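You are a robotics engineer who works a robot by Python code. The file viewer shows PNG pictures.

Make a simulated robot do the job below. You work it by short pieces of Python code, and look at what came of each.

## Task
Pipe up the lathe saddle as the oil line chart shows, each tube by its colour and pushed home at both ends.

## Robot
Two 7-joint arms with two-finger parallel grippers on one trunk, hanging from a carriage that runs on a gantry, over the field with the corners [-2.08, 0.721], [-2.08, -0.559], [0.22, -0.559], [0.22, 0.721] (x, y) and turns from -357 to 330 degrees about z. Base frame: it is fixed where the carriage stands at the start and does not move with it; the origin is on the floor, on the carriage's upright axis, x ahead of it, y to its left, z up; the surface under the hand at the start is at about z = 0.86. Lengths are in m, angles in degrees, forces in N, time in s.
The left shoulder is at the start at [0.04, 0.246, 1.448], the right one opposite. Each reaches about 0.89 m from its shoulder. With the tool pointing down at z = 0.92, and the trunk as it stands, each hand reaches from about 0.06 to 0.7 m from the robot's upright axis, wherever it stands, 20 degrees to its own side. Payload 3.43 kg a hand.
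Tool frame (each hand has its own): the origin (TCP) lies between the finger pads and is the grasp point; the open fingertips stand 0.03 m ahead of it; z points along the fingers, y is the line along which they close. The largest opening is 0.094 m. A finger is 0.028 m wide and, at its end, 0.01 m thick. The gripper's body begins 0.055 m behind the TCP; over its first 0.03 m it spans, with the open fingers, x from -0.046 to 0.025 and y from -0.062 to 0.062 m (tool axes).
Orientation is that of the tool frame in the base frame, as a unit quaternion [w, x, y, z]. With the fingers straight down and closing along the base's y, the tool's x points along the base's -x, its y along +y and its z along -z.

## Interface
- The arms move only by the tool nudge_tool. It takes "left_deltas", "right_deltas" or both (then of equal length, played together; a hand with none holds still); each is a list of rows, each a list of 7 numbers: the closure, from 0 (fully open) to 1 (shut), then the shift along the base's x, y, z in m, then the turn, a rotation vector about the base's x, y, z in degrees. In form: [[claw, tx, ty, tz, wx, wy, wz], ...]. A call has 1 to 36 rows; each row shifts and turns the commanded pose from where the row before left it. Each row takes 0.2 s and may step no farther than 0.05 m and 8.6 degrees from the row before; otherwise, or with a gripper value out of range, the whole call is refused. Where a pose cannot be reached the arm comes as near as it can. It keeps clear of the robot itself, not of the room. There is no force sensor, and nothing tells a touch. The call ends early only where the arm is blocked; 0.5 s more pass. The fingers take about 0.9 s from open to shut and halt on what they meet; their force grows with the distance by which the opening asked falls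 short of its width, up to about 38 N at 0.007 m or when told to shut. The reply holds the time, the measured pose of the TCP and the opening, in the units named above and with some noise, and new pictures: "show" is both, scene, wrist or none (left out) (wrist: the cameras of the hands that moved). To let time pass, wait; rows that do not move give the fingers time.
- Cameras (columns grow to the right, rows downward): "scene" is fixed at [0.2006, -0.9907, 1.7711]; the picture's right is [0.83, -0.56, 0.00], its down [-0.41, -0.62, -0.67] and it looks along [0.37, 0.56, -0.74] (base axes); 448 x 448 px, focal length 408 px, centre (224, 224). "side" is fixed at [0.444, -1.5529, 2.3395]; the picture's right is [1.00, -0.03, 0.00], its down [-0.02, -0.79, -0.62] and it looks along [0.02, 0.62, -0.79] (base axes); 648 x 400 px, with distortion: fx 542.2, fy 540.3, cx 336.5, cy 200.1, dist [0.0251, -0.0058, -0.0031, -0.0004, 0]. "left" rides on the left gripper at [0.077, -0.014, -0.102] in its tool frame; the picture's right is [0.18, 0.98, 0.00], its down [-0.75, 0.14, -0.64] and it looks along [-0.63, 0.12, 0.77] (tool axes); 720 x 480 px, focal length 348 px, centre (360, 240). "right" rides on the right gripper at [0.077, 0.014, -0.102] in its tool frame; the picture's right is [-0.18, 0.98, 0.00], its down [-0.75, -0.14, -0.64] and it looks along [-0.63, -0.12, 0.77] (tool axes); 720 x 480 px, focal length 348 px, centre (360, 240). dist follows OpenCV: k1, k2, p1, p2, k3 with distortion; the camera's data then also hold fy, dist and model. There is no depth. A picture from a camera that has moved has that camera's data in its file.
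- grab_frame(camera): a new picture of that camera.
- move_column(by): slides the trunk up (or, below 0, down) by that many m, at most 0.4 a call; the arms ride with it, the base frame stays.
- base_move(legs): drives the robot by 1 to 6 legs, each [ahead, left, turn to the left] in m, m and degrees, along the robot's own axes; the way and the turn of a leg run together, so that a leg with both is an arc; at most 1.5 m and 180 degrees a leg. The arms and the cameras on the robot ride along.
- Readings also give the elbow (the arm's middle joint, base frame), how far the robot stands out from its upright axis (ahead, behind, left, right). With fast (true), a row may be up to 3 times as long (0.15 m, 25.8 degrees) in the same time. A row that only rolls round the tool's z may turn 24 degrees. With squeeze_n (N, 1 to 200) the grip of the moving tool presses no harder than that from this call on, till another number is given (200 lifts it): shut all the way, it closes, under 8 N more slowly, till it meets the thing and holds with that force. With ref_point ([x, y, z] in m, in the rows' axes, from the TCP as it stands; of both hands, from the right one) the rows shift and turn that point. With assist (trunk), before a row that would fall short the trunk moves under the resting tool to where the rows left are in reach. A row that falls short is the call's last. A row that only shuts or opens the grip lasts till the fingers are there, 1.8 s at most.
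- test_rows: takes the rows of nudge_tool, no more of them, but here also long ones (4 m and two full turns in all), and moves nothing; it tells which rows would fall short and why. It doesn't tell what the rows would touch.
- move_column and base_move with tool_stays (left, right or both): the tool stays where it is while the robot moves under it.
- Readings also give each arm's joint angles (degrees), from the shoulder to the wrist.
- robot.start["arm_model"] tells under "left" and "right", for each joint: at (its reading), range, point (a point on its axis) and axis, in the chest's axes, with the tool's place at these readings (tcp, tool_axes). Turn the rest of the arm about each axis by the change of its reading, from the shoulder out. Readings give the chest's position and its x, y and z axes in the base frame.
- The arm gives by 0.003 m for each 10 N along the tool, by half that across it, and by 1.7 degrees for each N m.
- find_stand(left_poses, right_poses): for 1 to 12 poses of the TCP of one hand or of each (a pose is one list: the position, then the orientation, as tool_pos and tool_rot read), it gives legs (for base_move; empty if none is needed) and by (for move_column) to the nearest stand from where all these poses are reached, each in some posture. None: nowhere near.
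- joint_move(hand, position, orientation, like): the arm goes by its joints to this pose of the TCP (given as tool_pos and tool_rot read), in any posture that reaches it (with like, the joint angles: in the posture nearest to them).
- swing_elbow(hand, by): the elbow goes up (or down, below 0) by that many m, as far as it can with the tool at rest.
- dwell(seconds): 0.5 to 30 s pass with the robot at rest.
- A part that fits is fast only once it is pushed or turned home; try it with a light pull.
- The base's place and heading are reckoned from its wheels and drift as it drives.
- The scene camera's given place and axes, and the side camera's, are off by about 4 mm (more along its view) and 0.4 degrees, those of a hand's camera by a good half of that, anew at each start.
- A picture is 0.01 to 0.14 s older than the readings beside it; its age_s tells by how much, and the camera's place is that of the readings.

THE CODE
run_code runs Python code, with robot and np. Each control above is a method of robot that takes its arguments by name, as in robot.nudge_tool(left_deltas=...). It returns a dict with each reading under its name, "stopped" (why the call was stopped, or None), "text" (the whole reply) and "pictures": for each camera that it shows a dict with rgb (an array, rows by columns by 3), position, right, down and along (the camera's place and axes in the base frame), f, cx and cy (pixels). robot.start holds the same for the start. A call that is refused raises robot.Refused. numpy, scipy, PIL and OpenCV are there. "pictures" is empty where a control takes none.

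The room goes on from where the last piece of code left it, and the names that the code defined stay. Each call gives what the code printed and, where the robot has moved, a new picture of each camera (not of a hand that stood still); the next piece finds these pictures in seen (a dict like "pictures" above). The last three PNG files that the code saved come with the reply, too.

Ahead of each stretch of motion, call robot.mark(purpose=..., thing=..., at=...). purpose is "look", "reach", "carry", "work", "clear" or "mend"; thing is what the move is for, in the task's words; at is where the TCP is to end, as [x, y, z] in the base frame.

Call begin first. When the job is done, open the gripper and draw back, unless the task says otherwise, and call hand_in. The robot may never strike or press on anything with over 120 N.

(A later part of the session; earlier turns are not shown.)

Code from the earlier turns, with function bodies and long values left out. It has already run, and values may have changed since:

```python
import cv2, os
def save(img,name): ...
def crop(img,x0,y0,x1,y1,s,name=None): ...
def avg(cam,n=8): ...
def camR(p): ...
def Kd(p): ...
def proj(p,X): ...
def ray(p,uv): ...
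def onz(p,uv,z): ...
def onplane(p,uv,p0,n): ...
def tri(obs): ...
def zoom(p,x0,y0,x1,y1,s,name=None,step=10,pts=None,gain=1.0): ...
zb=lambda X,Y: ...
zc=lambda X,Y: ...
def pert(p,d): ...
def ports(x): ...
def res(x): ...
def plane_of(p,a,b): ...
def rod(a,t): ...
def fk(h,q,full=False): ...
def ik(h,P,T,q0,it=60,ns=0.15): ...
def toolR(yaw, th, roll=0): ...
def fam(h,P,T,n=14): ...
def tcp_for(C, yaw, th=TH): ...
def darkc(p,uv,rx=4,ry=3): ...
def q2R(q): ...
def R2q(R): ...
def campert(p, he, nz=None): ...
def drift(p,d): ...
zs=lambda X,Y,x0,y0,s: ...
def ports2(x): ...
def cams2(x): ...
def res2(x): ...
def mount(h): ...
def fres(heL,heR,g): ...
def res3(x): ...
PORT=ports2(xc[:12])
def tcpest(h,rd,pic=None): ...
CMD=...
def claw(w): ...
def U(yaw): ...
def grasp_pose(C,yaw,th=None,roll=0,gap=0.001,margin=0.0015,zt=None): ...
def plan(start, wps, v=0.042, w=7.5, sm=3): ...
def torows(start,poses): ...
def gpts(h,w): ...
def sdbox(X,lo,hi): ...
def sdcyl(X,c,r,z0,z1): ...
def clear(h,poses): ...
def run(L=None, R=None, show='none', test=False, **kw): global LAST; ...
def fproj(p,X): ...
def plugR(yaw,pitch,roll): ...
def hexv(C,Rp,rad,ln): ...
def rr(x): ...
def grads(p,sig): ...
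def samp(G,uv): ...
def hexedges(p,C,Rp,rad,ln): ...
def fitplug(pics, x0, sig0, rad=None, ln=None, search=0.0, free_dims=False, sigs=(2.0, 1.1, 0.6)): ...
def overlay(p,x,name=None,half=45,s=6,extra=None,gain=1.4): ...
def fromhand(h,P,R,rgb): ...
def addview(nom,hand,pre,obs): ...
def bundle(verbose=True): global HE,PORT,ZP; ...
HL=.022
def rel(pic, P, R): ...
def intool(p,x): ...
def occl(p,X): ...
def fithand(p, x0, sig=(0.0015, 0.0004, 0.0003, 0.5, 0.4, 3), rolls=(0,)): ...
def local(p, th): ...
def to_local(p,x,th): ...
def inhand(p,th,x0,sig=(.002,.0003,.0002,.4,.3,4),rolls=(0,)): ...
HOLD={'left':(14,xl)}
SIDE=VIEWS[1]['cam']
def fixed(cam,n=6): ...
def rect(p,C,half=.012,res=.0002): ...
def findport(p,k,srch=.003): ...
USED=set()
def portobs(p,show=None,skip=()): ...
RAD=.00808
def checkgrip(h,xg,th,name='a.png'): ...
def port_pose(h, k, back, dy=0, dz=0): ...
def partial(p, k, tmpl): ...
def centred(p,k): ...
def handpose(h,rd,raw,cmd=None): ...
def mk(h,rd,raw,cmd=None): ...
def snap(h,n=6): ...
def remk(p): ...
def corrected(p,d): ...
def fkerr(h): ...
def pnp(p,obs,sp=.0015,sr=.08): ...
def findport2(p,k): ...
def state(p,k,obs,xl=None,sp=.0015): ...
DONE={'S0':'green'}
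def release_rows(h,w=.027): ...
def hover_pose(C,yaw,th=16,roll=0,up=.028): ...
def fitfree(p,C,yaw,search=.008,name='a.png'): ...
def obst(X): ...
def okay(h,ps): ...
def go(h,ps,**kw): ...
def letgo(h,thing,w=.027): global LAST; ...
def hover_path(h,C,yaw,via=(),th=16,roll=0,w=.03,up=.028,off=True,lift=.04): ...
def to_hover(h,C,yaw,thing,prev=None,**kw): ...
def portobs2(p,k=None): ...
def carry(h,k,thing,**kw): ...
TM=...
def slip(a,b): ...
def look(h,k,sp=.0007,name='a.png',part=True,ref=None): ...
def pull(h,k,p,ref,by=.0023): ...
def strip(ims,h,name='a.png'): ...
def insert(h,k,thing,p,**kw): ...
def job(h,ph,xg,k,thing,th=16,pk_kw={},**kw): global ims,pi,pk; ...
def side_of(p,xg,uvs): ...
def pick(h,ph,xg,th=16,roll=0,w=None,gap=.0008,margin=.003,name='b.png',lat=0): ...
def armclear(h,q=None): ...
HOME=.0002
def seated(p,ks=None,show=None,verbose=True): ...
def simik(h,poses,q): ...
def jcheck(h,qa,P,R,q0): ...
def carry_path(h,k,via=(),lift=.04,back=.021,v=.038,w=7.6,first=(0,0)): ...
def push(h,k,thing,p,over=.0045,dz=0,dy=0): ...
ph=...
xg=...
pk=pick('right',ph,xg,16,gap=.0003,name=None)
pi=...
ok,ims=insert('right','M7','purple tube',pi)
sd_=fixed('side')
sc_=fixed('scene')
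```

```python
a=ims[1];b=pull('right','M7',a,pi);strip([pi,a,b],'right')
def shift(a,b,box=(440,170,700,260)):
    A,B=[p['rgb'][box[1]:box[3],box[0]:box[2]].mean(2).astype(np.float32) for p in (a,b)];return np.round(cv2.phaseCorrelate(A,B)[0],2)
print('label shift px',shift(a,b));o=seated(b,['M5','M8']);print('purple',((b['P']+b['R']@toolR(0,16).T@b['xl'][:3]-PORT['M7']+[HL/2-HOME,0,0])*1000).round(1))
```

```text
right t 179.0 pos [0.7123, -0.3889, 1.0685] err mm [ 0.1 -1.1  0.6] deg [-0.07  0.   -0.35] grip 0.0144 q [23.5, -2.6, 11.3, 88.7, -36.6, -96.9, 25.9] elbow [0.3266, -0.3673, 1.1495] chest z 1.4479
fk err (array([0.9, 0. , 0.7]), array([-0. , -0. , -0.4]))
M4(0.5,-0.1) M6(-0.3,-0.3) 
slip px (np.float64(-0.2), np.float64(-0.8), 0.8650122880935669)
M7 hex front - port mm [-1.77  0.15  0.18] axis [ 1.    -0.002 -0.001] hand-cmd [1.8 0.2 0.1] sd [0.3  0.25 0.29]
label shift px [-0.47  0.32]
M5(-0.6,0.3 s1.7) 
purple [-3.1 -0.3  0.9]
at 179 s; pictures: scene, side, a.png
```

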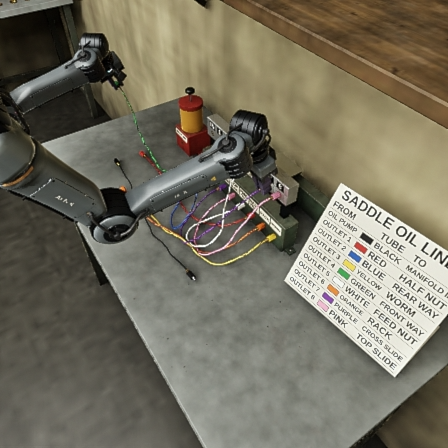

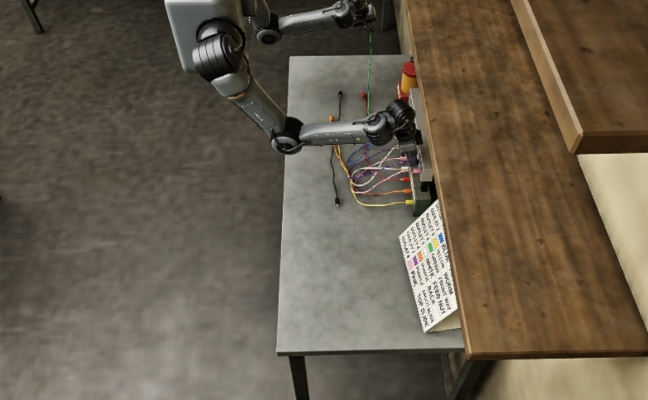

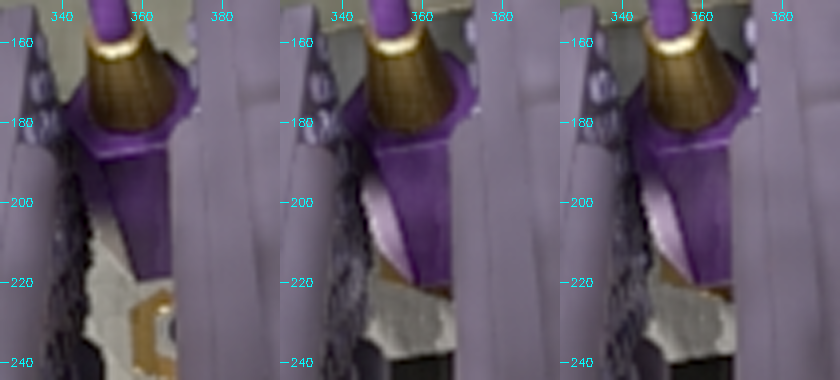

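```python
USED.add('M7');DONE['M7']='purple tube'
C=onz(SIDE,(330.5,117.7),ZP)[:2]+[.002,0];print(C)
ph=to_hover('right',C,88,'orange tube',prev='purple tube',via=[([.60,-.27,1.12],(15,22,0)),([.48,-.09,1.03],(65,18,0))],w=.027,lift=.04)
if ph: xg=fitfree(ph,C,88)
```

```text
[0.4653 0.005 ]
19 rows {'table': (0.029, 18), 'manif': (0.0102, 0)} NOT RUN right hand would fall short: row 4, 5, 6, 7, 8, 9, 10, 11, 12, 13, 14 (row 4: the arm would meet the robot's body; short by 0.018 m and 2.0 degrees; another posture of the arm reaches the last pose; with assist the robot looks for a place from which the rows are in reach)
at 179 s; pictures: scene, side
```

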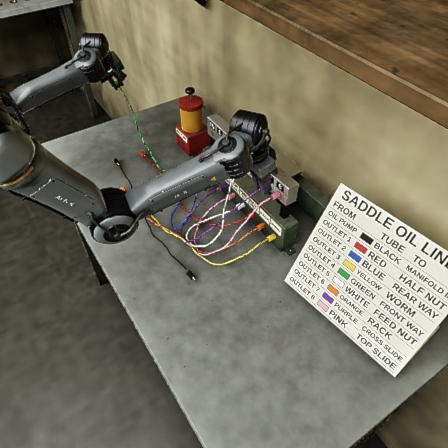

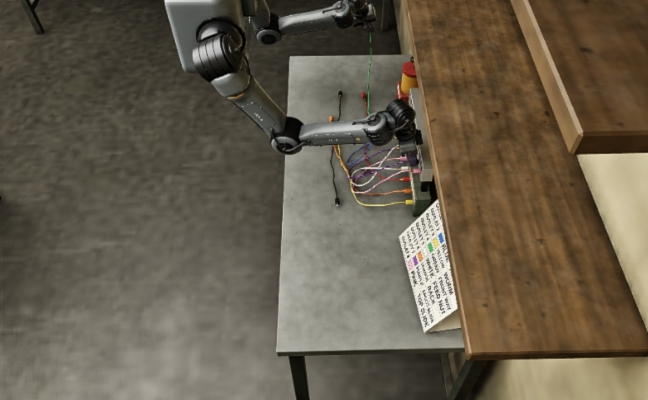

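```python
C=[.463,-.005]
def tryvias(h,C,yaw,vias,**kw):
    for via in vias:
        ps,hov=hover_path(h,C,yaw,via=via,**kw);t=robot.test_rows(**{h+'_deltas':torows(CMD[h],ps)})['text']
        print(len(ps),via,t[:160])
tryvias('right',C,88,[[([.63,-.27,1.12],(5,32,0)),([.50,-.09,1.03],(55,25,0))],
 [([.64,-.27,1.11],(0,24,0)),([.52,-.10,1.04],(40,22,0))],
 [([.62,-.27,1.11],(20,30,15)),([.49,-.09,1.03],(65,22,10))],
 [([.62,-.27,1.11],(20,30,-15)),([.49,-.09,1.03],(65,22,-10))],
 [([.62,-.27,1.11],(25,35,0)),([.49,-.09,1.03],(68,26,0))]],w=.027,lift=.04)
```

```text
20 [([0.63, -0.27, 1.12], (5, 32, 0)), ([0.5, -0.09, 1.03], (55, 25, 0))] right hand would fall short: row 14, 15, 16, 17, 18 (row 14: the arm would meet the robot's body; short by 0.009 m and 2.0 degrees; another posture of the arm r
20 [([0.64, -0.27, 1.11], (0, 24, 0)), ([0.52, -0.1, 1.04], (40, 22, 0))] right hand would fall short: row 16, 17 (row 16: the arm would meet the robot's body; short by 0.017 m and 6.0 degrees; another posture of the arm reaches the l
18 [([0.62, -0.27, 1.11], (20, 30, 15)), ([0.49, -0.09, 1.03], (65, 22, 10))] right hand would fall short: row 4, 5, 6, 7, 8, 9, 10, 11, 12, 13 (row 4: the arm would meet the robot's body; short by 0.023 m and 4.0 degrees; another posture
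19 [([0.62, -0.27, 1.11], (20, 30, -15)), ([0.49, -0.09, 1.03], (65, 22, -10))] every row is in reach
18 [([0.62, -0.27, 1.11], (25, 35, 0)), ([0.49, -0.09, 1.03], (68, 26, 0))] right hand would fall short: row 6, 15, 16, 17, 18 (row 6: the arm would meet the robot's body; short by 0.021 m and 5.0 degrees; another posture of the arm rea
at 179 s; pictures: scene, side
```

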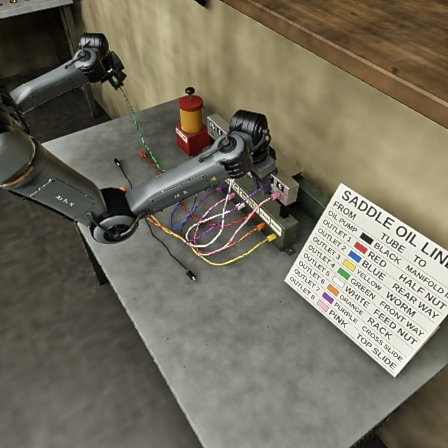

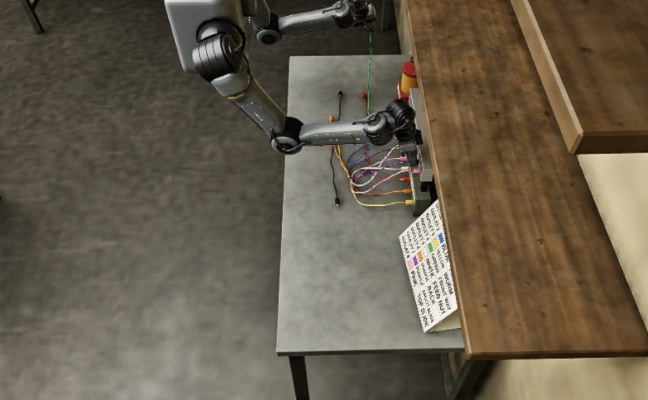

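```python
ph=to_hover('right',C,88,'orange tube',prev='purple tube',via=[([.62,-.27,1.11],(20,30,-15)),([.49,-.09,1.03],(65,22,-10))],w=.027,lift=.04)
if ph: xg=fitfree(ph,C,88,search=.011)
```

```text
19 rows {'table': (0.029, 18), 'manif': (0.0102, 0)} 
opened 0.0272 t 179.8
right t 184.1 pos [0.462, -0.0226, 0.9217] err mm [-0.4 -0.9  0.9] deg [ 0.02 -0.06 -0.46] grip 0.0272 q [9.4, -5.8, -36.8, 81.6, -59.4, -74.7, 9.3] elbow [0.2408, -0.3235, 1.1215] chest z 1.4483
plug [ 0.4638  0.0009  0.8661 84.7098  0.0446  0.1118] 1.62
at 184 s; pictures: scene, right, side, a.png
```

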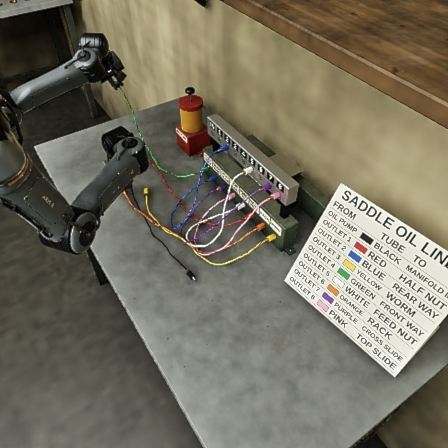

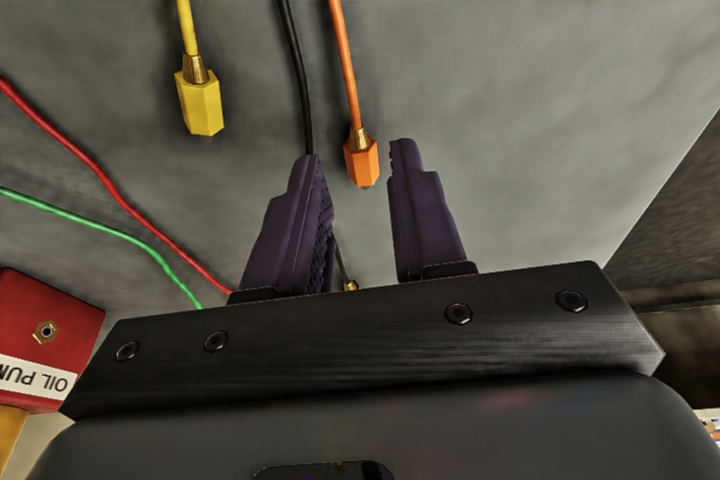

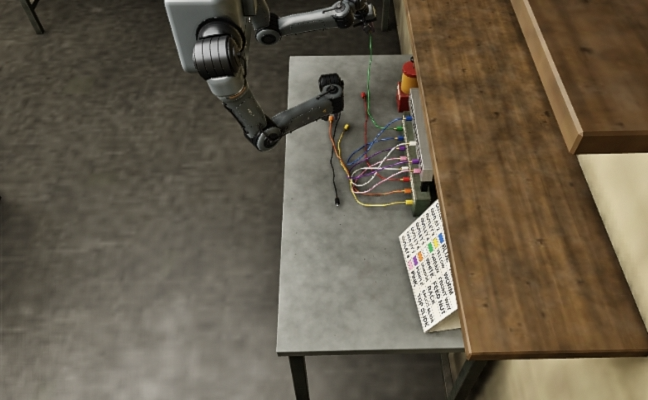

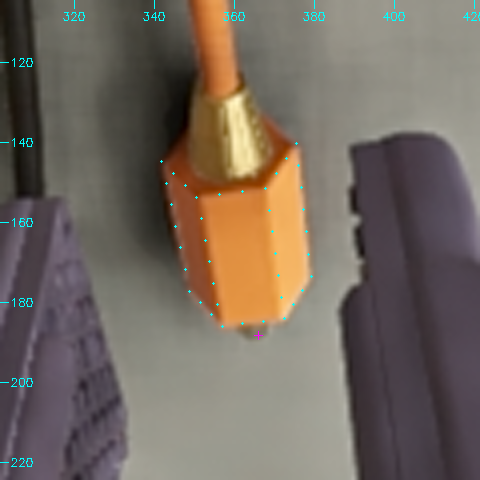

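```python
o=side_of(ph,xg,[(305,105),(307,128),(309,150)])
job('right',ph,xg,'M6','orange tube',lift=.05,first=(0,-.012),v=.034,pk_kw=dict(w=.023,gap=.0004),via=[([.465,-.11,1.03],(64,22,-10)),([.54,-.265,1.10],(26,28,-12)),([.645,-.34,1.105],(3,19,-3))])
```

```text
[[-32.1, -20.7], [-20.2, -22.9], [-7.2, -25.2]]
7 rows {'table': (-0.0002, 5)} 
right t 186.1 pos [0.4652, -0.0122, 0.8945] err mm [2.8 0.1 2.9] deg [-0.07 -0.34 -0.41] grip 0.0146 q [12.1, -3.5, -44.1, 77.4, -48.8, -68.8, 8.9] elbow [0.2566, -0.3369, 1.1221] chest z 1.4483
before closing [ 12.33   2.56 -28.89   0.48   0.04   0.49]
in hand [ 12.64  -0.01 -28.9   -0.25   0.06   0.94] 1.57 margin mm 1.9 axis above low corner 3.8
20 rows {'table': (0.0057, 0), 'manif': (0.0234, 19)} 
right t 190.4 pos [0.6956, -0.3491, 1.0707] err mm [-0.  -1.1 -0.7] deg [-0.02  0.07 -0.21] grip 0.0146 q [20.6, -4.6, 6.9, 93.0, -35.3, -98.7, 28.4] elbow [0.3115, -0.3546, 1.1407] chest z 1.4479
M3(0.6,-0.2) M4(0.3,-0.1) 
target port (-0.2,-0.4) c0.23
in hand [ 12.14   0.04 -28.92   0.26  -0.01   0.8 ] 1.38
M6 hex front - port mm [-20.5   -0.86  -0.28] axis [ 1.     0.001 -0.001] hand-cmd [ 0.8 -0.8 -0.8] sd [0.34 0.28 0.31]
right t 192.4 pos [0.7153, -0.3491, 1.0719] err mm [-6.1 -2.   0.2] deg [-0.12  0.99 -0.34] grip 0.0129 q [24.6, -3.4, 5.6, 87.3, -34.0, -97.9, 28.8] elbow [0.3328, -0.361, 1.1541] chest z 1.4477
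fk err (array([-3.6, -0.3,  0.1]), array([-0.13,  0.97, -0.38]))
M3(0.0,1.3) M4(-0.0,1.2) 
slip px (np.float64(-1.4), np.float64(-8.8), 0.759839653968811)
M6 hex front - port mm [-6.03  0.32 -0.76] axis [ 1.    -0.001 -0.018] hand-cmd [-4.6 -0.4 -1.2] sd [0.46 0.34 0.43]
NOT CONFIRMED
at 192 s; pictures: scene, right, side, a.png
```

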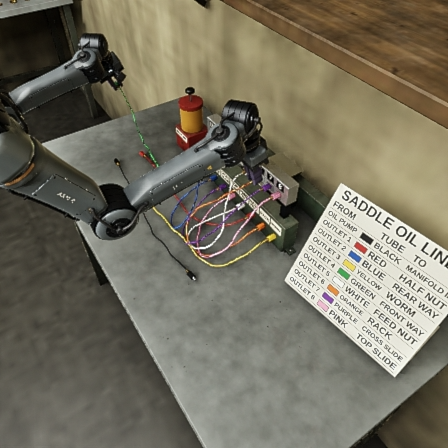

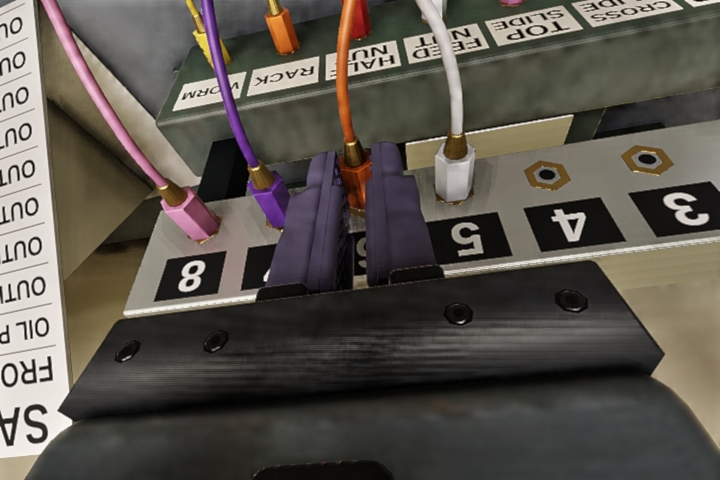

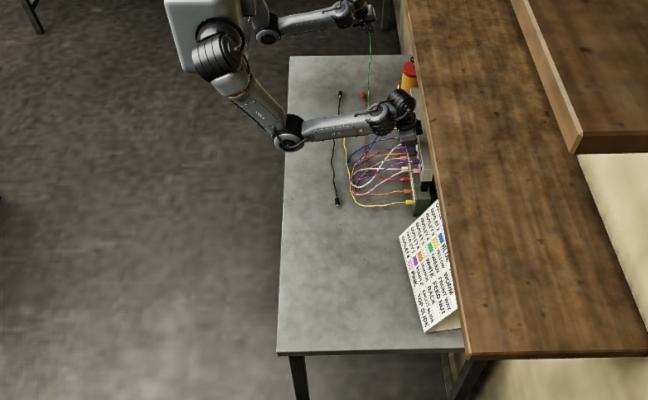

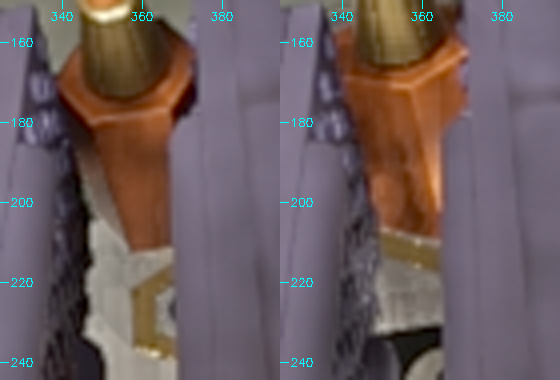

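```python
a=ims[1];Ph=a['st'][2];print('hand-port',((Ph-PORT['M6'])*1000).round(1),'cmd-port',((CMD['right'][0]-PORT['M6'])*1000).round(1))
P,R,_=CMD['right'];off=np.array([.0005,-.0005,-.0007])
tg=PORT['M6']+[-.0035-.011-.0145,0,.0235]-off
robot.mark(purpose='mend',thing='orange tube',at=[float(x) for x in tg])
P1_=P+[-.0032,0,0];cw=claw(.021)
r=run(R=[(P1_,R,1),(P1_,R,cw),((P1_+tg)/2,R,cw),(tg,R,cw)])
pm=snap('right',8);obs=portobs2(pm,'M6');d,sd=pnp(pm,obs,.0008);Pm,Rm=corrected(pm,d);print('hand-port',((Pm-PORT['M6'])*1000).round(1))
q=pert(pm,d);best=None
for ro in (-30,-15,0,15):
    x,s_=fitplug([q],list(PORT['M6']+[-.0145,0,0])+[0,0,ro],[.002,.0007,.0005,3,3,10]);print(((x[:3]-PORT['M6'])*1000).round(1),x[3:6].round(1),round(s_,2))
    if best is None or s_>best[1]: best=(x,s_)
overlay(q,best[0],'a.png',half=45,s=7,gain=1.7);
```

```text
hand-port [-23.4   0.4  28.5] cmd-port [-18.8   0.8  29.7]
right t 193.7 pos [0.71, -0.3474, 1.0659] err mm [-0.8 -0.  -0.3] deg [-0.    0.2  -0.32] grip 0.0207 q [22.7, -3.3, 5.3, 89.1, -34.1, -96.9, 29.0] elbow [0.3231, -0.3576, 1.1502] chest z 1.4477
M3(0.7,-1.0) M4(0.3,-1.0) 
hand-port [-29.    1.5  24.5]
[-15.2   0.1  -0.4] [  0.7   2.4 -35.8] 1.41
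[-14.9   0.3  -0.4] [ -0.5   1.5 -34. ] 1.37
[-15.5   0.1   0.1] [-1.8  1.  23.5] 1.33
[-15.3   0.   -0.2] [ 0.4  2.4 23.6] 1.4
at 194 s; pictures: scene, right, side, a.png
```

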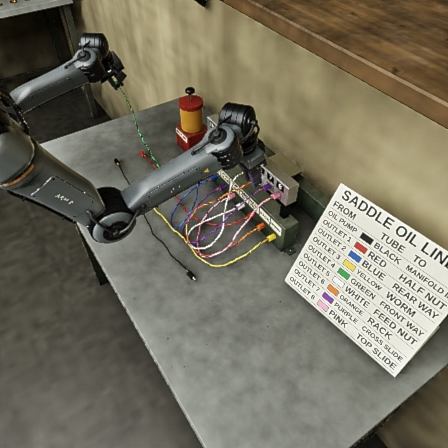

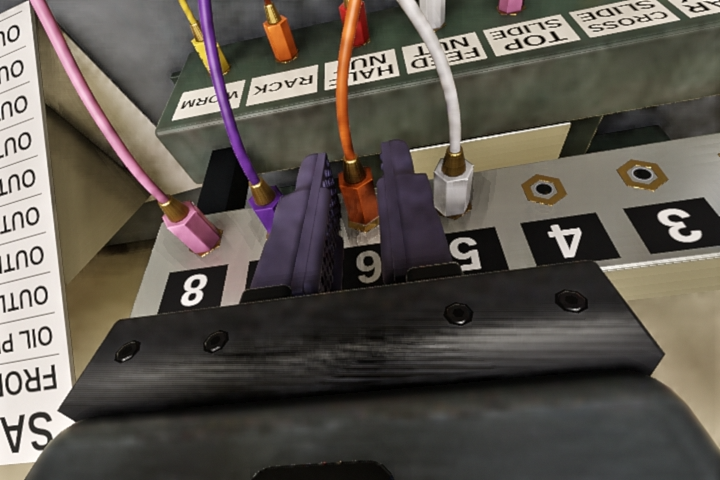

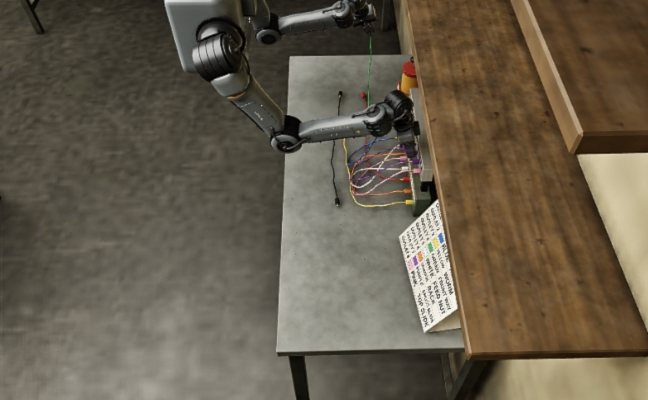

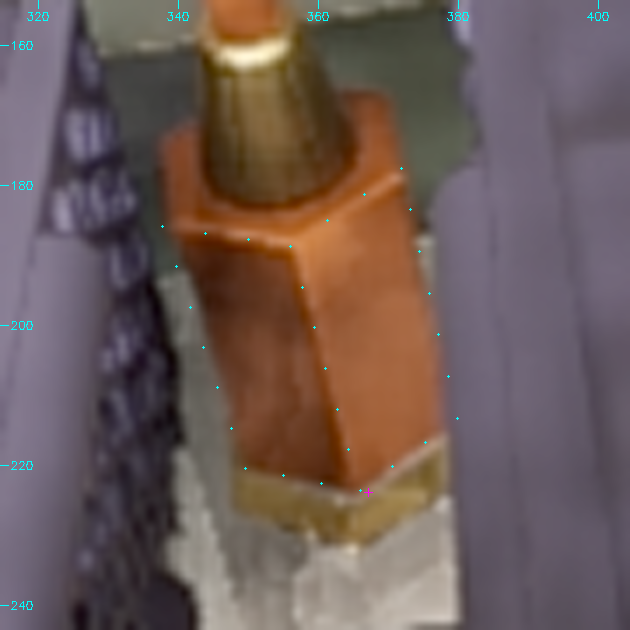

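```python
P,R,cw=CMD['right'];P2=P+[-.0006,-.0013,0]
r=run(R=[(P2,R,cw),(P2,R,1.0)])
HOLD['right']=(16,np.array([.0144,0,-.0248,0,1.,30,RAD,HL]))
pi=snap('right',8);pi['obs']=portobs2(pi,'M6');pi['xl']=HOLD['right'][1];pi['st']=state(pi,'M6',pi['obs'],None,.001)
P,R,_=CMD['right'];D=-pi['st'][0][0]+np.clip(pi['st'][2][0]-P[0],-.001,.002);print('D',D)
robot.mark(purpose='work',thing='orange tube',at=[float(a) for a in P+[D,0,0]])
r=run(R=[(P+[d,0,0],R,1) for d in (D-.001,D+.002,D+.0045,D+.0045)]);print(fkerr('right'))
a=look('right','M6',sp=.002,name=None,part=False,ref=pi);ims=[pi,a]
if a['st'][0][0]>-.0013:
    b=pull('right','M6',a,pi);ims.append(b);print('label shift',shift(a,b))
strip(ims,'right');o=seated(ims[-1],['M5','M7','M8'],show='b.png')
```

```text
right t 194.3 pos [0.7101, -0.3482, 1.0663] err mm [-0.1  0.5  0.1] deg [-0.    0.2  -0.32] grip 0.0128 q [22.5, -3.2, 5.5, 89.3, -34.2, -96.9, 28.9] elbow [0.3204, -0.364, 1.1463] chest z 1.4477
M3(0.3,-0.1) M4(0.0,-0.0) 
M6 hex front - port mm [-4.76 -0.09 -1.1 ] axis [ 1.    -0.001  0.013] hand-cmd [ 0.   0.7 -0.6] sd [0.44 0.32 0.38]
D 0.004800654582515773
right t 195.3 pos [0.7125, -0.3488, 1.0667] err mm [-7.  -0.1  0.5] deg [-0.15  1.12 -0.11] grip 0.0128 q [23.9, -3.3, 5.6, 87.7, -34.0, -97.5, 28.5] elbow [0.3284, -0.362, 1.1514] chest z 1.4473
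(array([-4.6,  0.6,  1.4]), array([-0.14,  0.92, -0.12]))
M3(-1.1,1.6) M4(-0.9,1.7) 
slip px (np.float64(0.0), np.float64(0.0), 0.980412483215332)
M6 hex front - port mm [-2.58  0.07 -1.1 ] axis [ 1.     0.004 -0.003] hand-cmd [-6.7  0.8 -0.2] sd [0.48 0.34 0.42]
M5(1.8,-0.1 s1.6) M8(2.2,-1.4 s1.3)
at 195 s; pictures: scene, right, side, a.png, b.png
```

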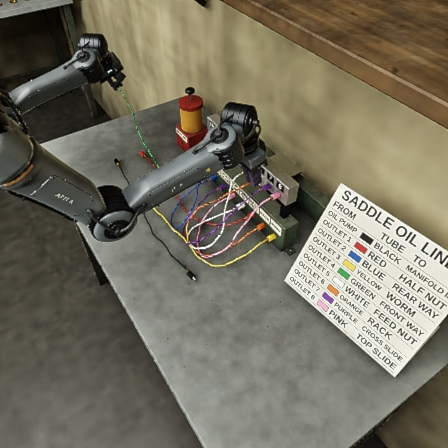

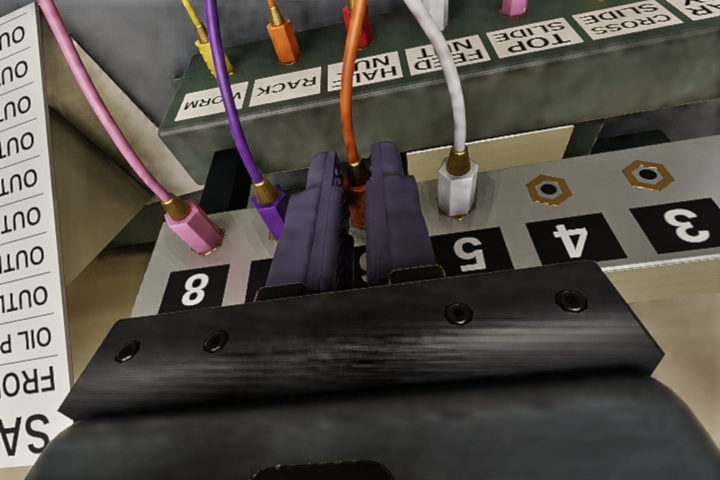

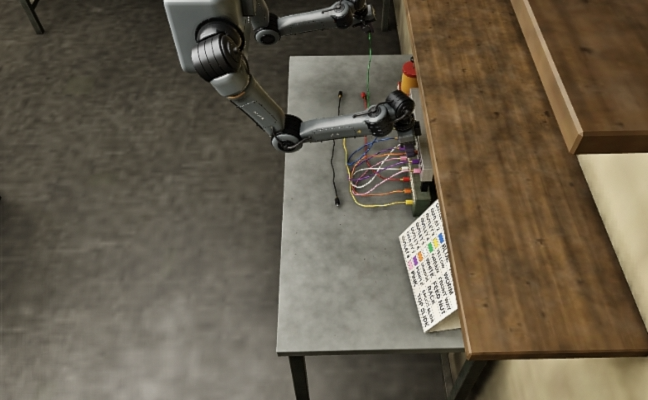

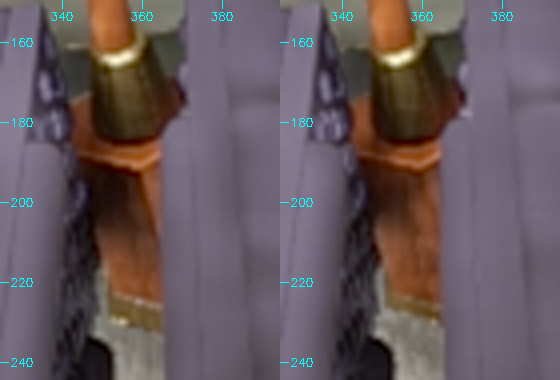

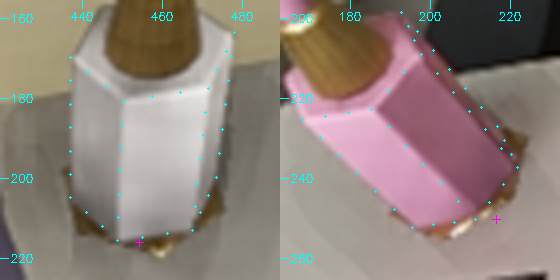

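```python
P,R,_=CMD['right']
r=run(R=[(P+[.001,0,-.0008],R,1),(P+[.0023,0,-.0012],R,1),(P+[.0023,0,-.0012],R,1)]);print(fkerr('right'))
a2=look('right','M6',sp=.002,name=None,part=False,ref=pi);print('label shift',shift(a,a2));ims=[a,a2]
strip(ims,'right')
```

```text
right t 196.3 pos [0.7128, -0.3488, 1.0667] err mm [-9.  -0.1  1.7] deg [-0.15  1.46 -0.11] grip 0.0128 q [24.2, -3.3, 5.6, 87.3, -33.9, -97.8, 28.4] elbow [0.3307, -0.3582, 1.1539] chest z 1.4473
(array([-6.3,  0.3,  2.6]), array([-0.24,  1.29, -0.11]))
M3(-1.6,2.3) M4(-1.2,2.4) 
slip px (np.float64(0.0), np.float64(0.0), 0.9581642746925354)
M6 hex front - port mm [-2.54  0.02 -1.24] axis [ 1.     0.003 -0.008] hand-cmd [-8.8  0.8  1. ] sd [0.48 0.34 0.42]
label shift [0.48 0.24]
at 196 s; pictures: scene, side, a.png
```

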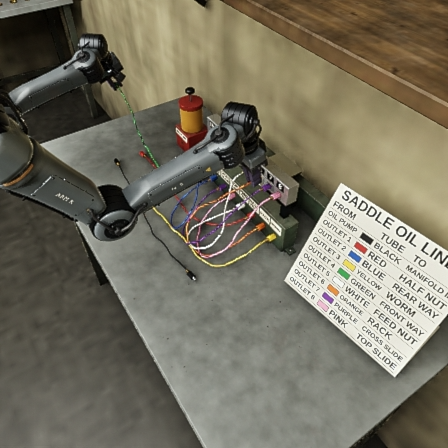

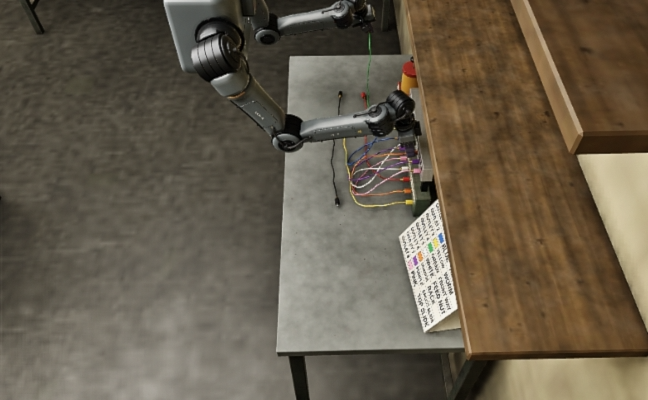

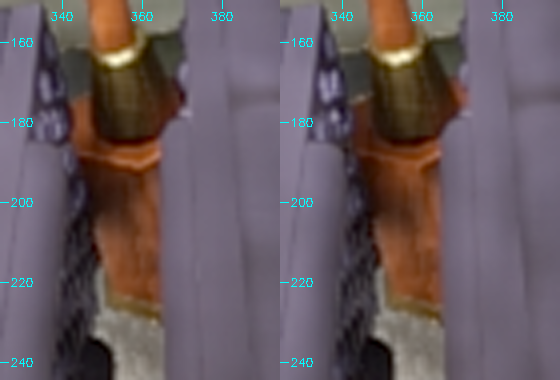

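```python
tiles=[]
for p in (pm,pi,a2):
    obs=portobs2(p,'M6');d,sd=pnp(p,obs,.002);q=pert(p,d);q['hand']='right';q['rd']=p['rd']
    o=seated(q,['M5','M8'])
    best=None
    for dx in(-.005,-.003,-.001,0):
        x,s_=fitplug([q],list(PORT['M6']+[-.011+dx,0,0])+[0,0,30],[.003,.0004,.0002,1,1,5],sigs=(1.0,.6))
        if best is None or s_>best[1]: best=(x,s_)
    x=best[0];print('orange front',((x[:3]-PORT['M6']+[.011,0,0])*1000).round(1),x[3:6].round(1),round(best[1],2))
    an=np.radians(np.arange(6)*60+30);br=PORT['M6']+np.c_[np.zeros(6),np.cos(an),np.sin(an)]*.0098
    tiles.append(overlay(q,x,half=36,s=7,gain=1.8,extra=br))
save(np.hstack(tiles),'a.png')
im=TM.mean(2);print((np.where((TM[60,:,0]-TM[60,:,2])>40)[0][[0,-1]]-60)*.2,(np.where((TM[:,60,0]-TM[:,60,2])>40)[0][[0,-1]]-60)*.2)
```

```text
M3(0.7,-1.0) M4(0.3,-1.0) 
M8(0.0,0.4 s1.3) 
orange front [-4.3  0.4 -0.1] [-0.8  0.8 25.3] 1.36
M3(0.3,-0.1) M4(0.0,-0.0) 
M5(-0.7,0.1 s1.5) M8(1.1,-0.0 s1.4) 
orange front [-4.9  0.2  0. ] [-0.3  0.8 27.6] 1.67
M3(-1.6,2.3) M4(-1.2,2.4) 
M5(-0.1,0.2 s1.5) M8(0.0,0.4 s1.4) 
orange front [ 1.2  0.1 -0. ] [-0.3  0.2 26.2] 1.0
[-7.6  7.8] [-8.8  8.6]
at 196 s; pictures: a.png
```

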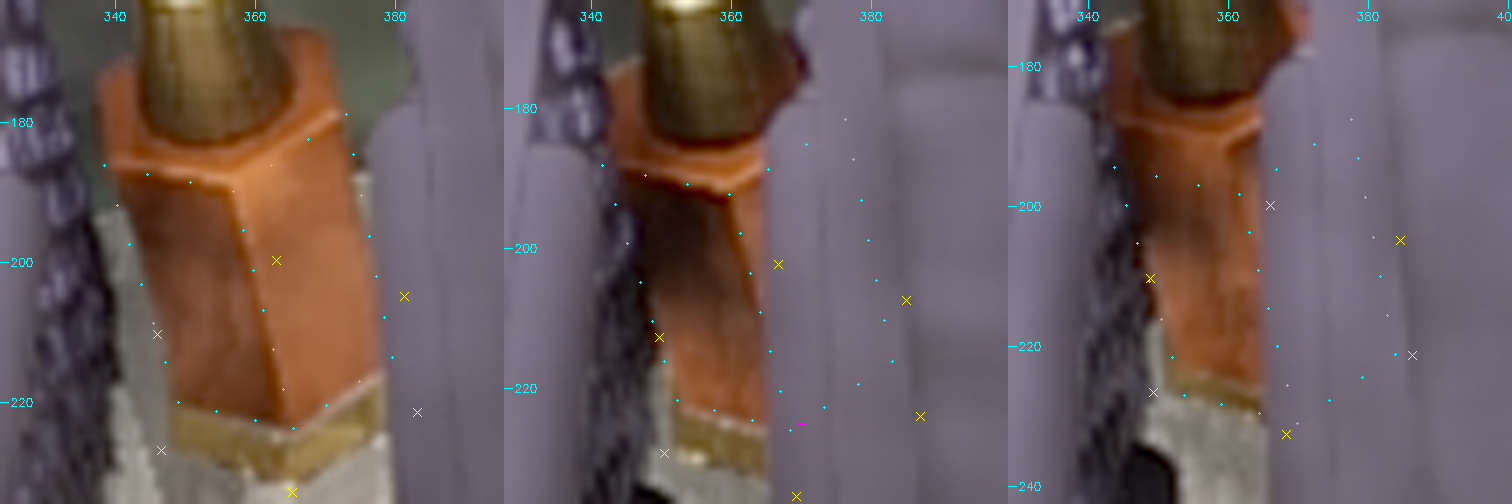

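```python
P,R,_=CMD['right']
r=run(R=[(P+[-.005,0,.0006],R,1),(P+[-.009,0,.0012],R,1),(P+[-.0115,0,.0012],R,1)]);print(fkerr('right'))
b=look('right','M6',sp=.002,name=None,part=False,ref=pi);print('label shift',shift(a2,b));strip([a2,b],'right')
```

```text
right t 197.0 pos [0.7122, -0.3488, 1.0662] err mm [ 1.9 -0.1  0. ] deg [-0.02  0.42 -0.21] grip 0.0127 q [22.9, -3.3, 5.6, 88.8, -33.9, -97.0, 28.5] elbow [0.3257, -0.3629, 1.1486] chest z 1.4467
(array([ 1. ,  0.5, -1.1]), array([ 0.06,  0.39, -0.25]))
M3(0.0,-0.4) M4(-0.3,-0.4) 
slip px (np.float64(0.0), np.float64(-0.2), 0.9583404660224915)
M6 hex front - port mm [-2.78  0.1  -1.37] axis [1.    0.001 0.01 ] hand-cmd [ 2.1  0.9 -0.8] sd [0.48 0.34 0.42]
label shift [-0.46  0.01]
at 197 s; pictures: scene, left, side, a.png
```

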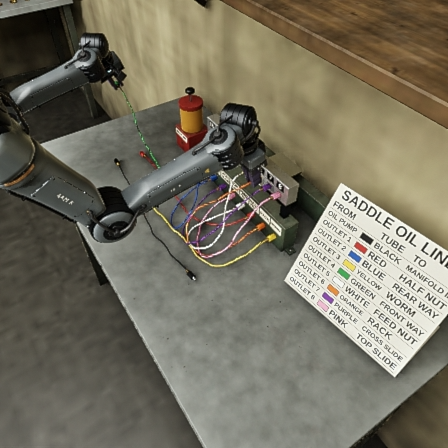

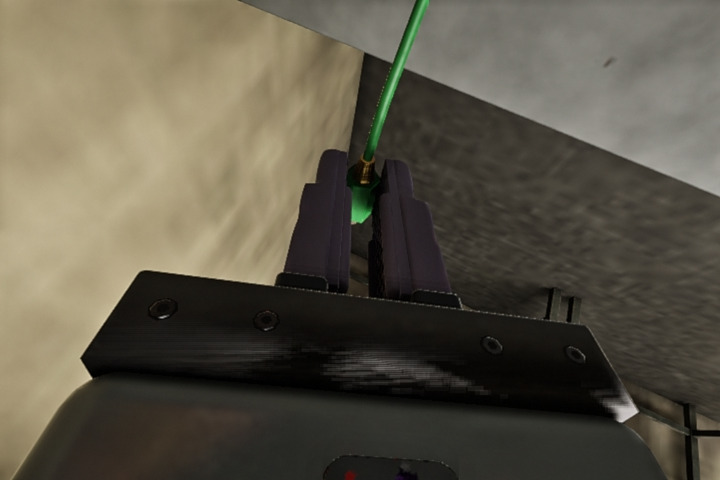

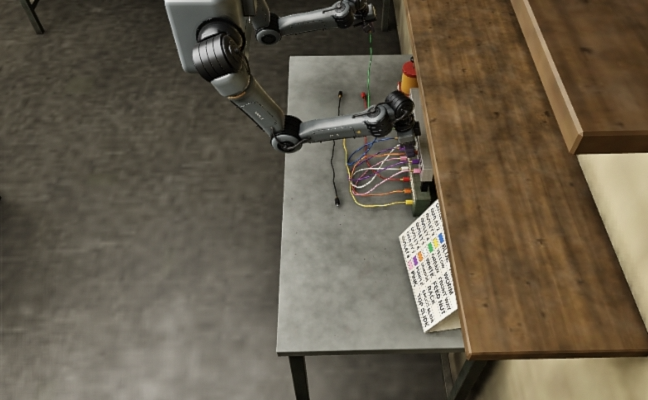

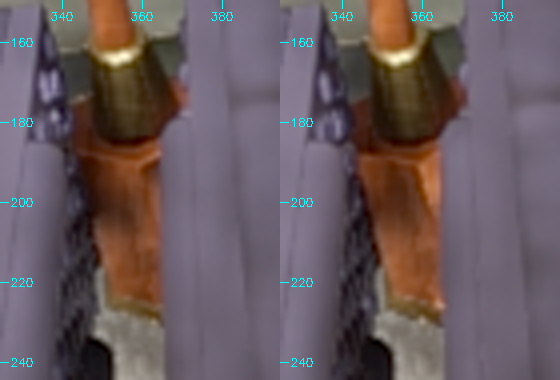

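```python
P,R,_=CMD['right']
r=run(R=[(P+[-.002,0,0],R,1)]);print(fkerr('right'))
b2=look('right','M6',sp=.002,name=None,part=False,ref=pi);print('label shift',shift(b,b2));strip([b,b2],'right')
```

```text
right t 197.5 pos [0.7115, -0.3491, 1.0641] err mm [ 3.2 -0.4 -2.1] deg [-0.02  0.07 -0.21] grip 0.0127 q [22.5, -3.2, 5.5, 89.2, -33.9, -96.8, 28.6] elbow [0.3225, -0.3622, 1.145] chest z 1.4467
(array([ 1.5,  0.2, -2. ]), array([ 0.02,  0.22, -0.3 ]))
M3(0.6,-1.9) M4(0.2,-1.9) 
slip px (np.float64(0.0), np.float64(-0.2), 0.9553151726722717)
M6 hex front - port mm [-3.25 -0.03 -1.25] axis [ 1.    -0.     0.014] hand-cmd [ 3.6  0.8 -0.7] sd [0.48 0.34 0.42]
label shift [-0.27  0.24]
at 197 s; pictures: scene, side, a.png
```

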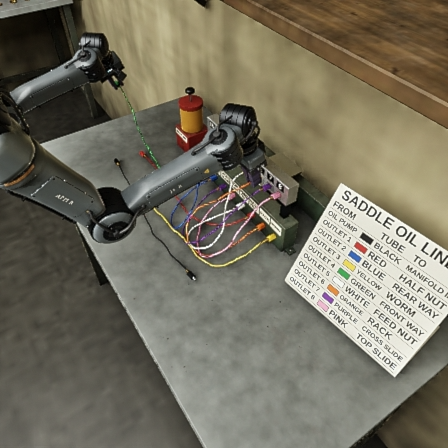

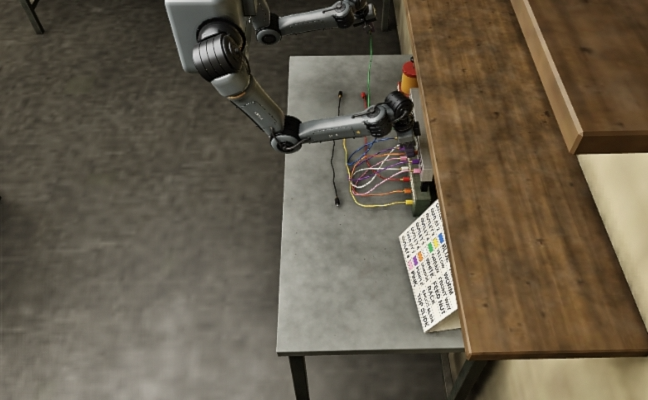

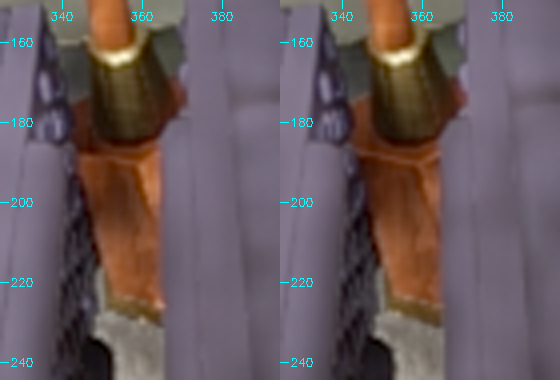

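```python
P,R,_=CMD['right'];P2=P+[.003,0,0]
robot.mark(purpose='clear',thing='orange tube',at=[float(a) for a in P2])
r=run(R=[(P2,R,1),(P2,R,claw(.027))])
po=snap('right',12);obs=portobs2(po,'M6');d,sd=pnp(po,obs,.001);q=pert(po,d);q['hand']='right';q['rd']=po['rd']
o=seated(q,['M5','M8']);tiles=[]
for dx in(-.003,-.0015,0):
    x,s_=fitplug([q],list(PORT['M6']+[-.011+dx,0,0])+[0,0,28],[.003,.0004,.0002,1,1,5],sigs=(.9,.6));print('orange front',((x[:3]-PORT['M6']+[.011,0,0])*1000).round(1),x[3:6].round(1),round(s_,2))
zoom(po,150,140,500,260,4.5,'a.png',gain=1.5,step=20)
an=np.radians(np.arange(6)*60+30)
ims_=[]
for k,ro in (('M6',28),('M5',0)):
    xx=np.r_[PORT[k]+[-.011,0,0],0,0,ro,RAD,HL];br=PORT[k]+np.c_[np.zeros(6),np.cos(an),np.sin(an)]*.0089
    ims_.append(overlay(q,xx,half=38,s=8,gain=1.6,extra=br))
save(np.hstack(ims_),'b.png')
```

```text
right t 198.3 pos [0.7115, -0.3494, 1.0645] err mm [ 0.2 -0.7 -1.7] deg [-0.02 -0.05 -0.21] grip 0.0264 q [22.7, -3.2, 5.5, 89.0, -33.9, -96.7, 28.6] elbow [0.3225, -0.3622, 1.145] chest z 1.4469
M3(0.3,-0.9) M4(0.0,-0.9) 
M8(1.2,-0.0 s1.4) 
orange front [-2.8 -0.  -0. ] [-0.5  1.4 28.7] 1.06
orange front [-2.8  0.1  0. ] [-0.2  1.3 29.9] 1.05
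orange front [ 1.7 -0.2  0. ] [ 0.6  0.3 28.2] 1.01
at 198 s; pictures: scene, right, side, a.png, b.png
```

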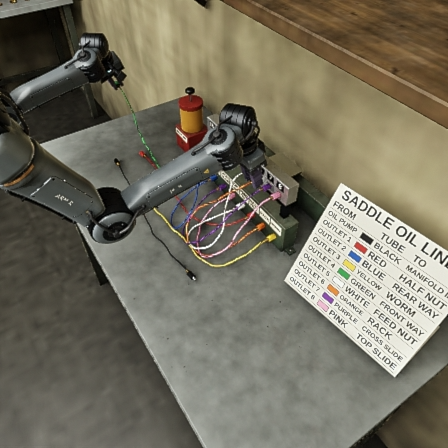

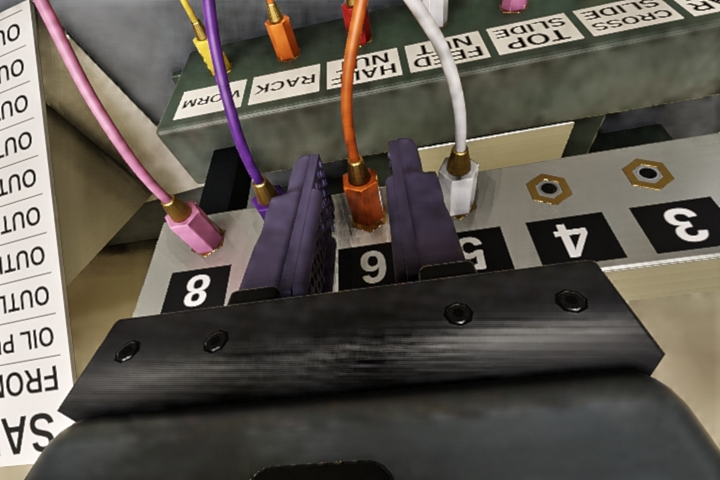

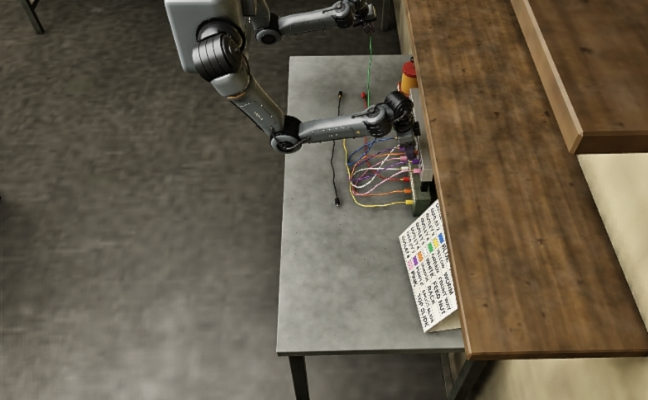

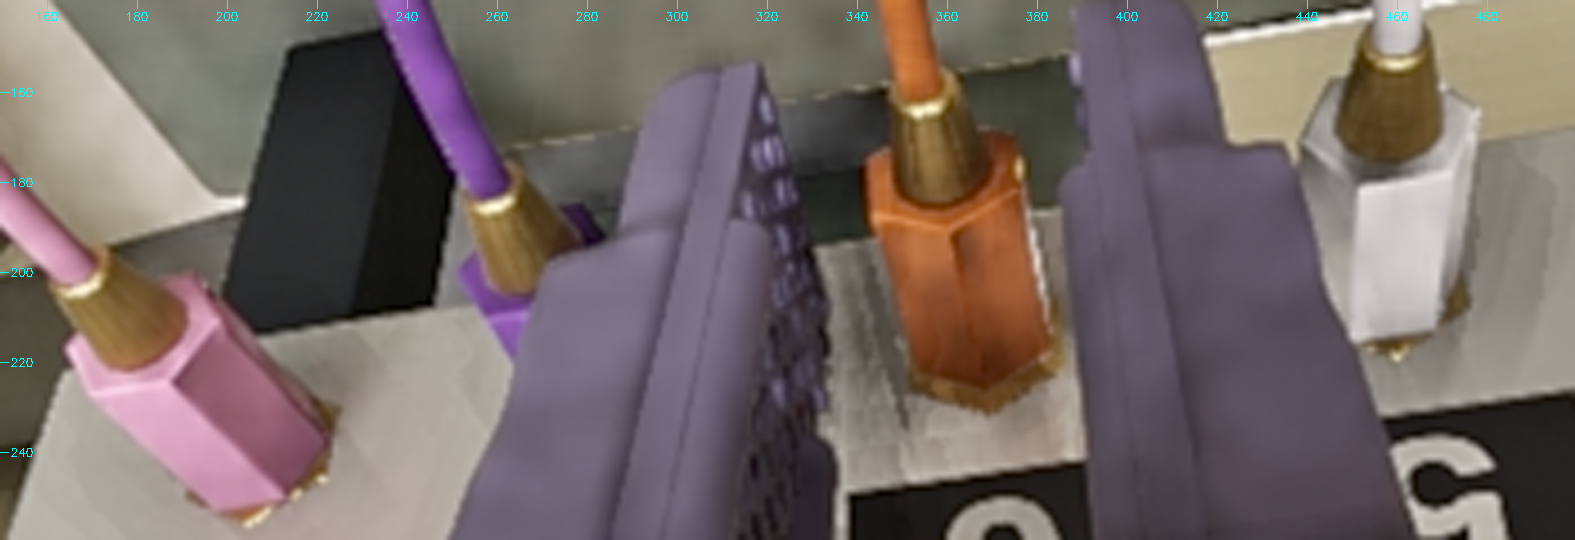

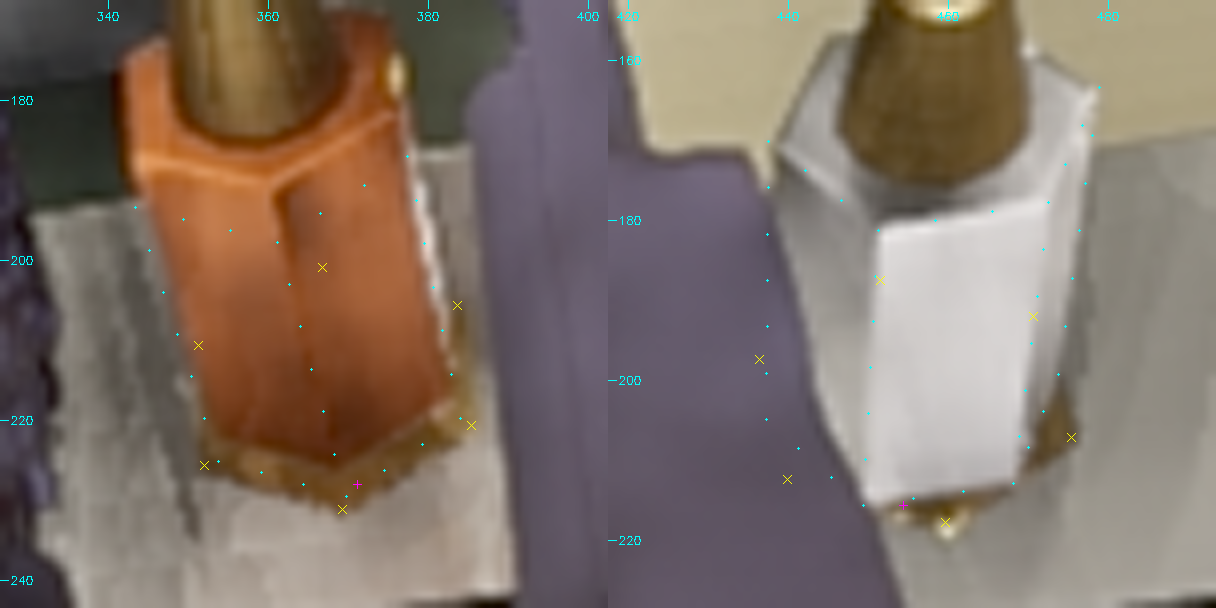

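```python
def ringpos(q,k,dx=0):  # where the cone's small end should show for a seated plug
    return fproj(q,PORT[k]+[-HL-.012+dx,0,.003])[0]
for k,uv in (('M8',(167.5,204)),('M7',(259,185)),('M6',(354,163.7)),('M5',(460,153.3))): print(k,(np.array(uv)-ringpos(q,k)).round(1),'px per mm',(ringpos(q,k,.001)-ringpos(q,k)).round(2))
Po,Ro=corrected(po,d);print('hand-port',((Po-PORT['M6'])*1000).round(1))
P,R,cw=CMD['right']
robot.mark(purpose='mend',thing='orange tube',at=[float(a) for a in P-[.014,0,0]])
r=run(R=[(P,R,1.0)]+[(P-[d_,0,0],R,1) for d_ in (.002,.004,.0055,.007)]);print(fkerr('right'))
b3=look('right','M6',sp=.002,name=None,part=False,ref=pi);print('label shift',shift(b2,b3));strip([b2,b3],'right')
```

```text
M8 [6.1 3.9] px per mm [1.58 1.58]
M7 [4.5 0.8] px per mm [1.08 1.73]
M6 [-0.3 -3.5] px per mm [0.5 1.9]
M5 [-1.6  4.5] px per mm [-0.17  2.08]
hand-port [-28.4  -0.3  23.8]
right t 200.3 pos [0.7085, -0.3492, 1.0665] err mm [ 4.2 -0.5  0.3] deg [ 0.23 -0.39 -0.29] grip 0.0125 q [21.8, -3.3, 5.5, 90.1, -33.9, -96.6, 28.6] elbow [0.3191, -0.3618, 1.1441] chest z 1.4477
(array([ 2.6,  0.9, -1.4]), array([ 0.14, -0.15, -0.31]))
M3(1.6,-1.6) M4(0.9,-1.5) 
slip px (np.float64(-0.2), np.float64(0.0), 0.9632284641265869)
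M6 hex front - port mm [-5.49 -0.15 -1.14] axis [ 1.    -0.001  0.021] hand-cmd [ 5.   0.6 -0.8] sd [0.5  0.35 0.42]
label shift [-1.5   3.27]
at 200 s; pictures: scene, right, side, a.png
```

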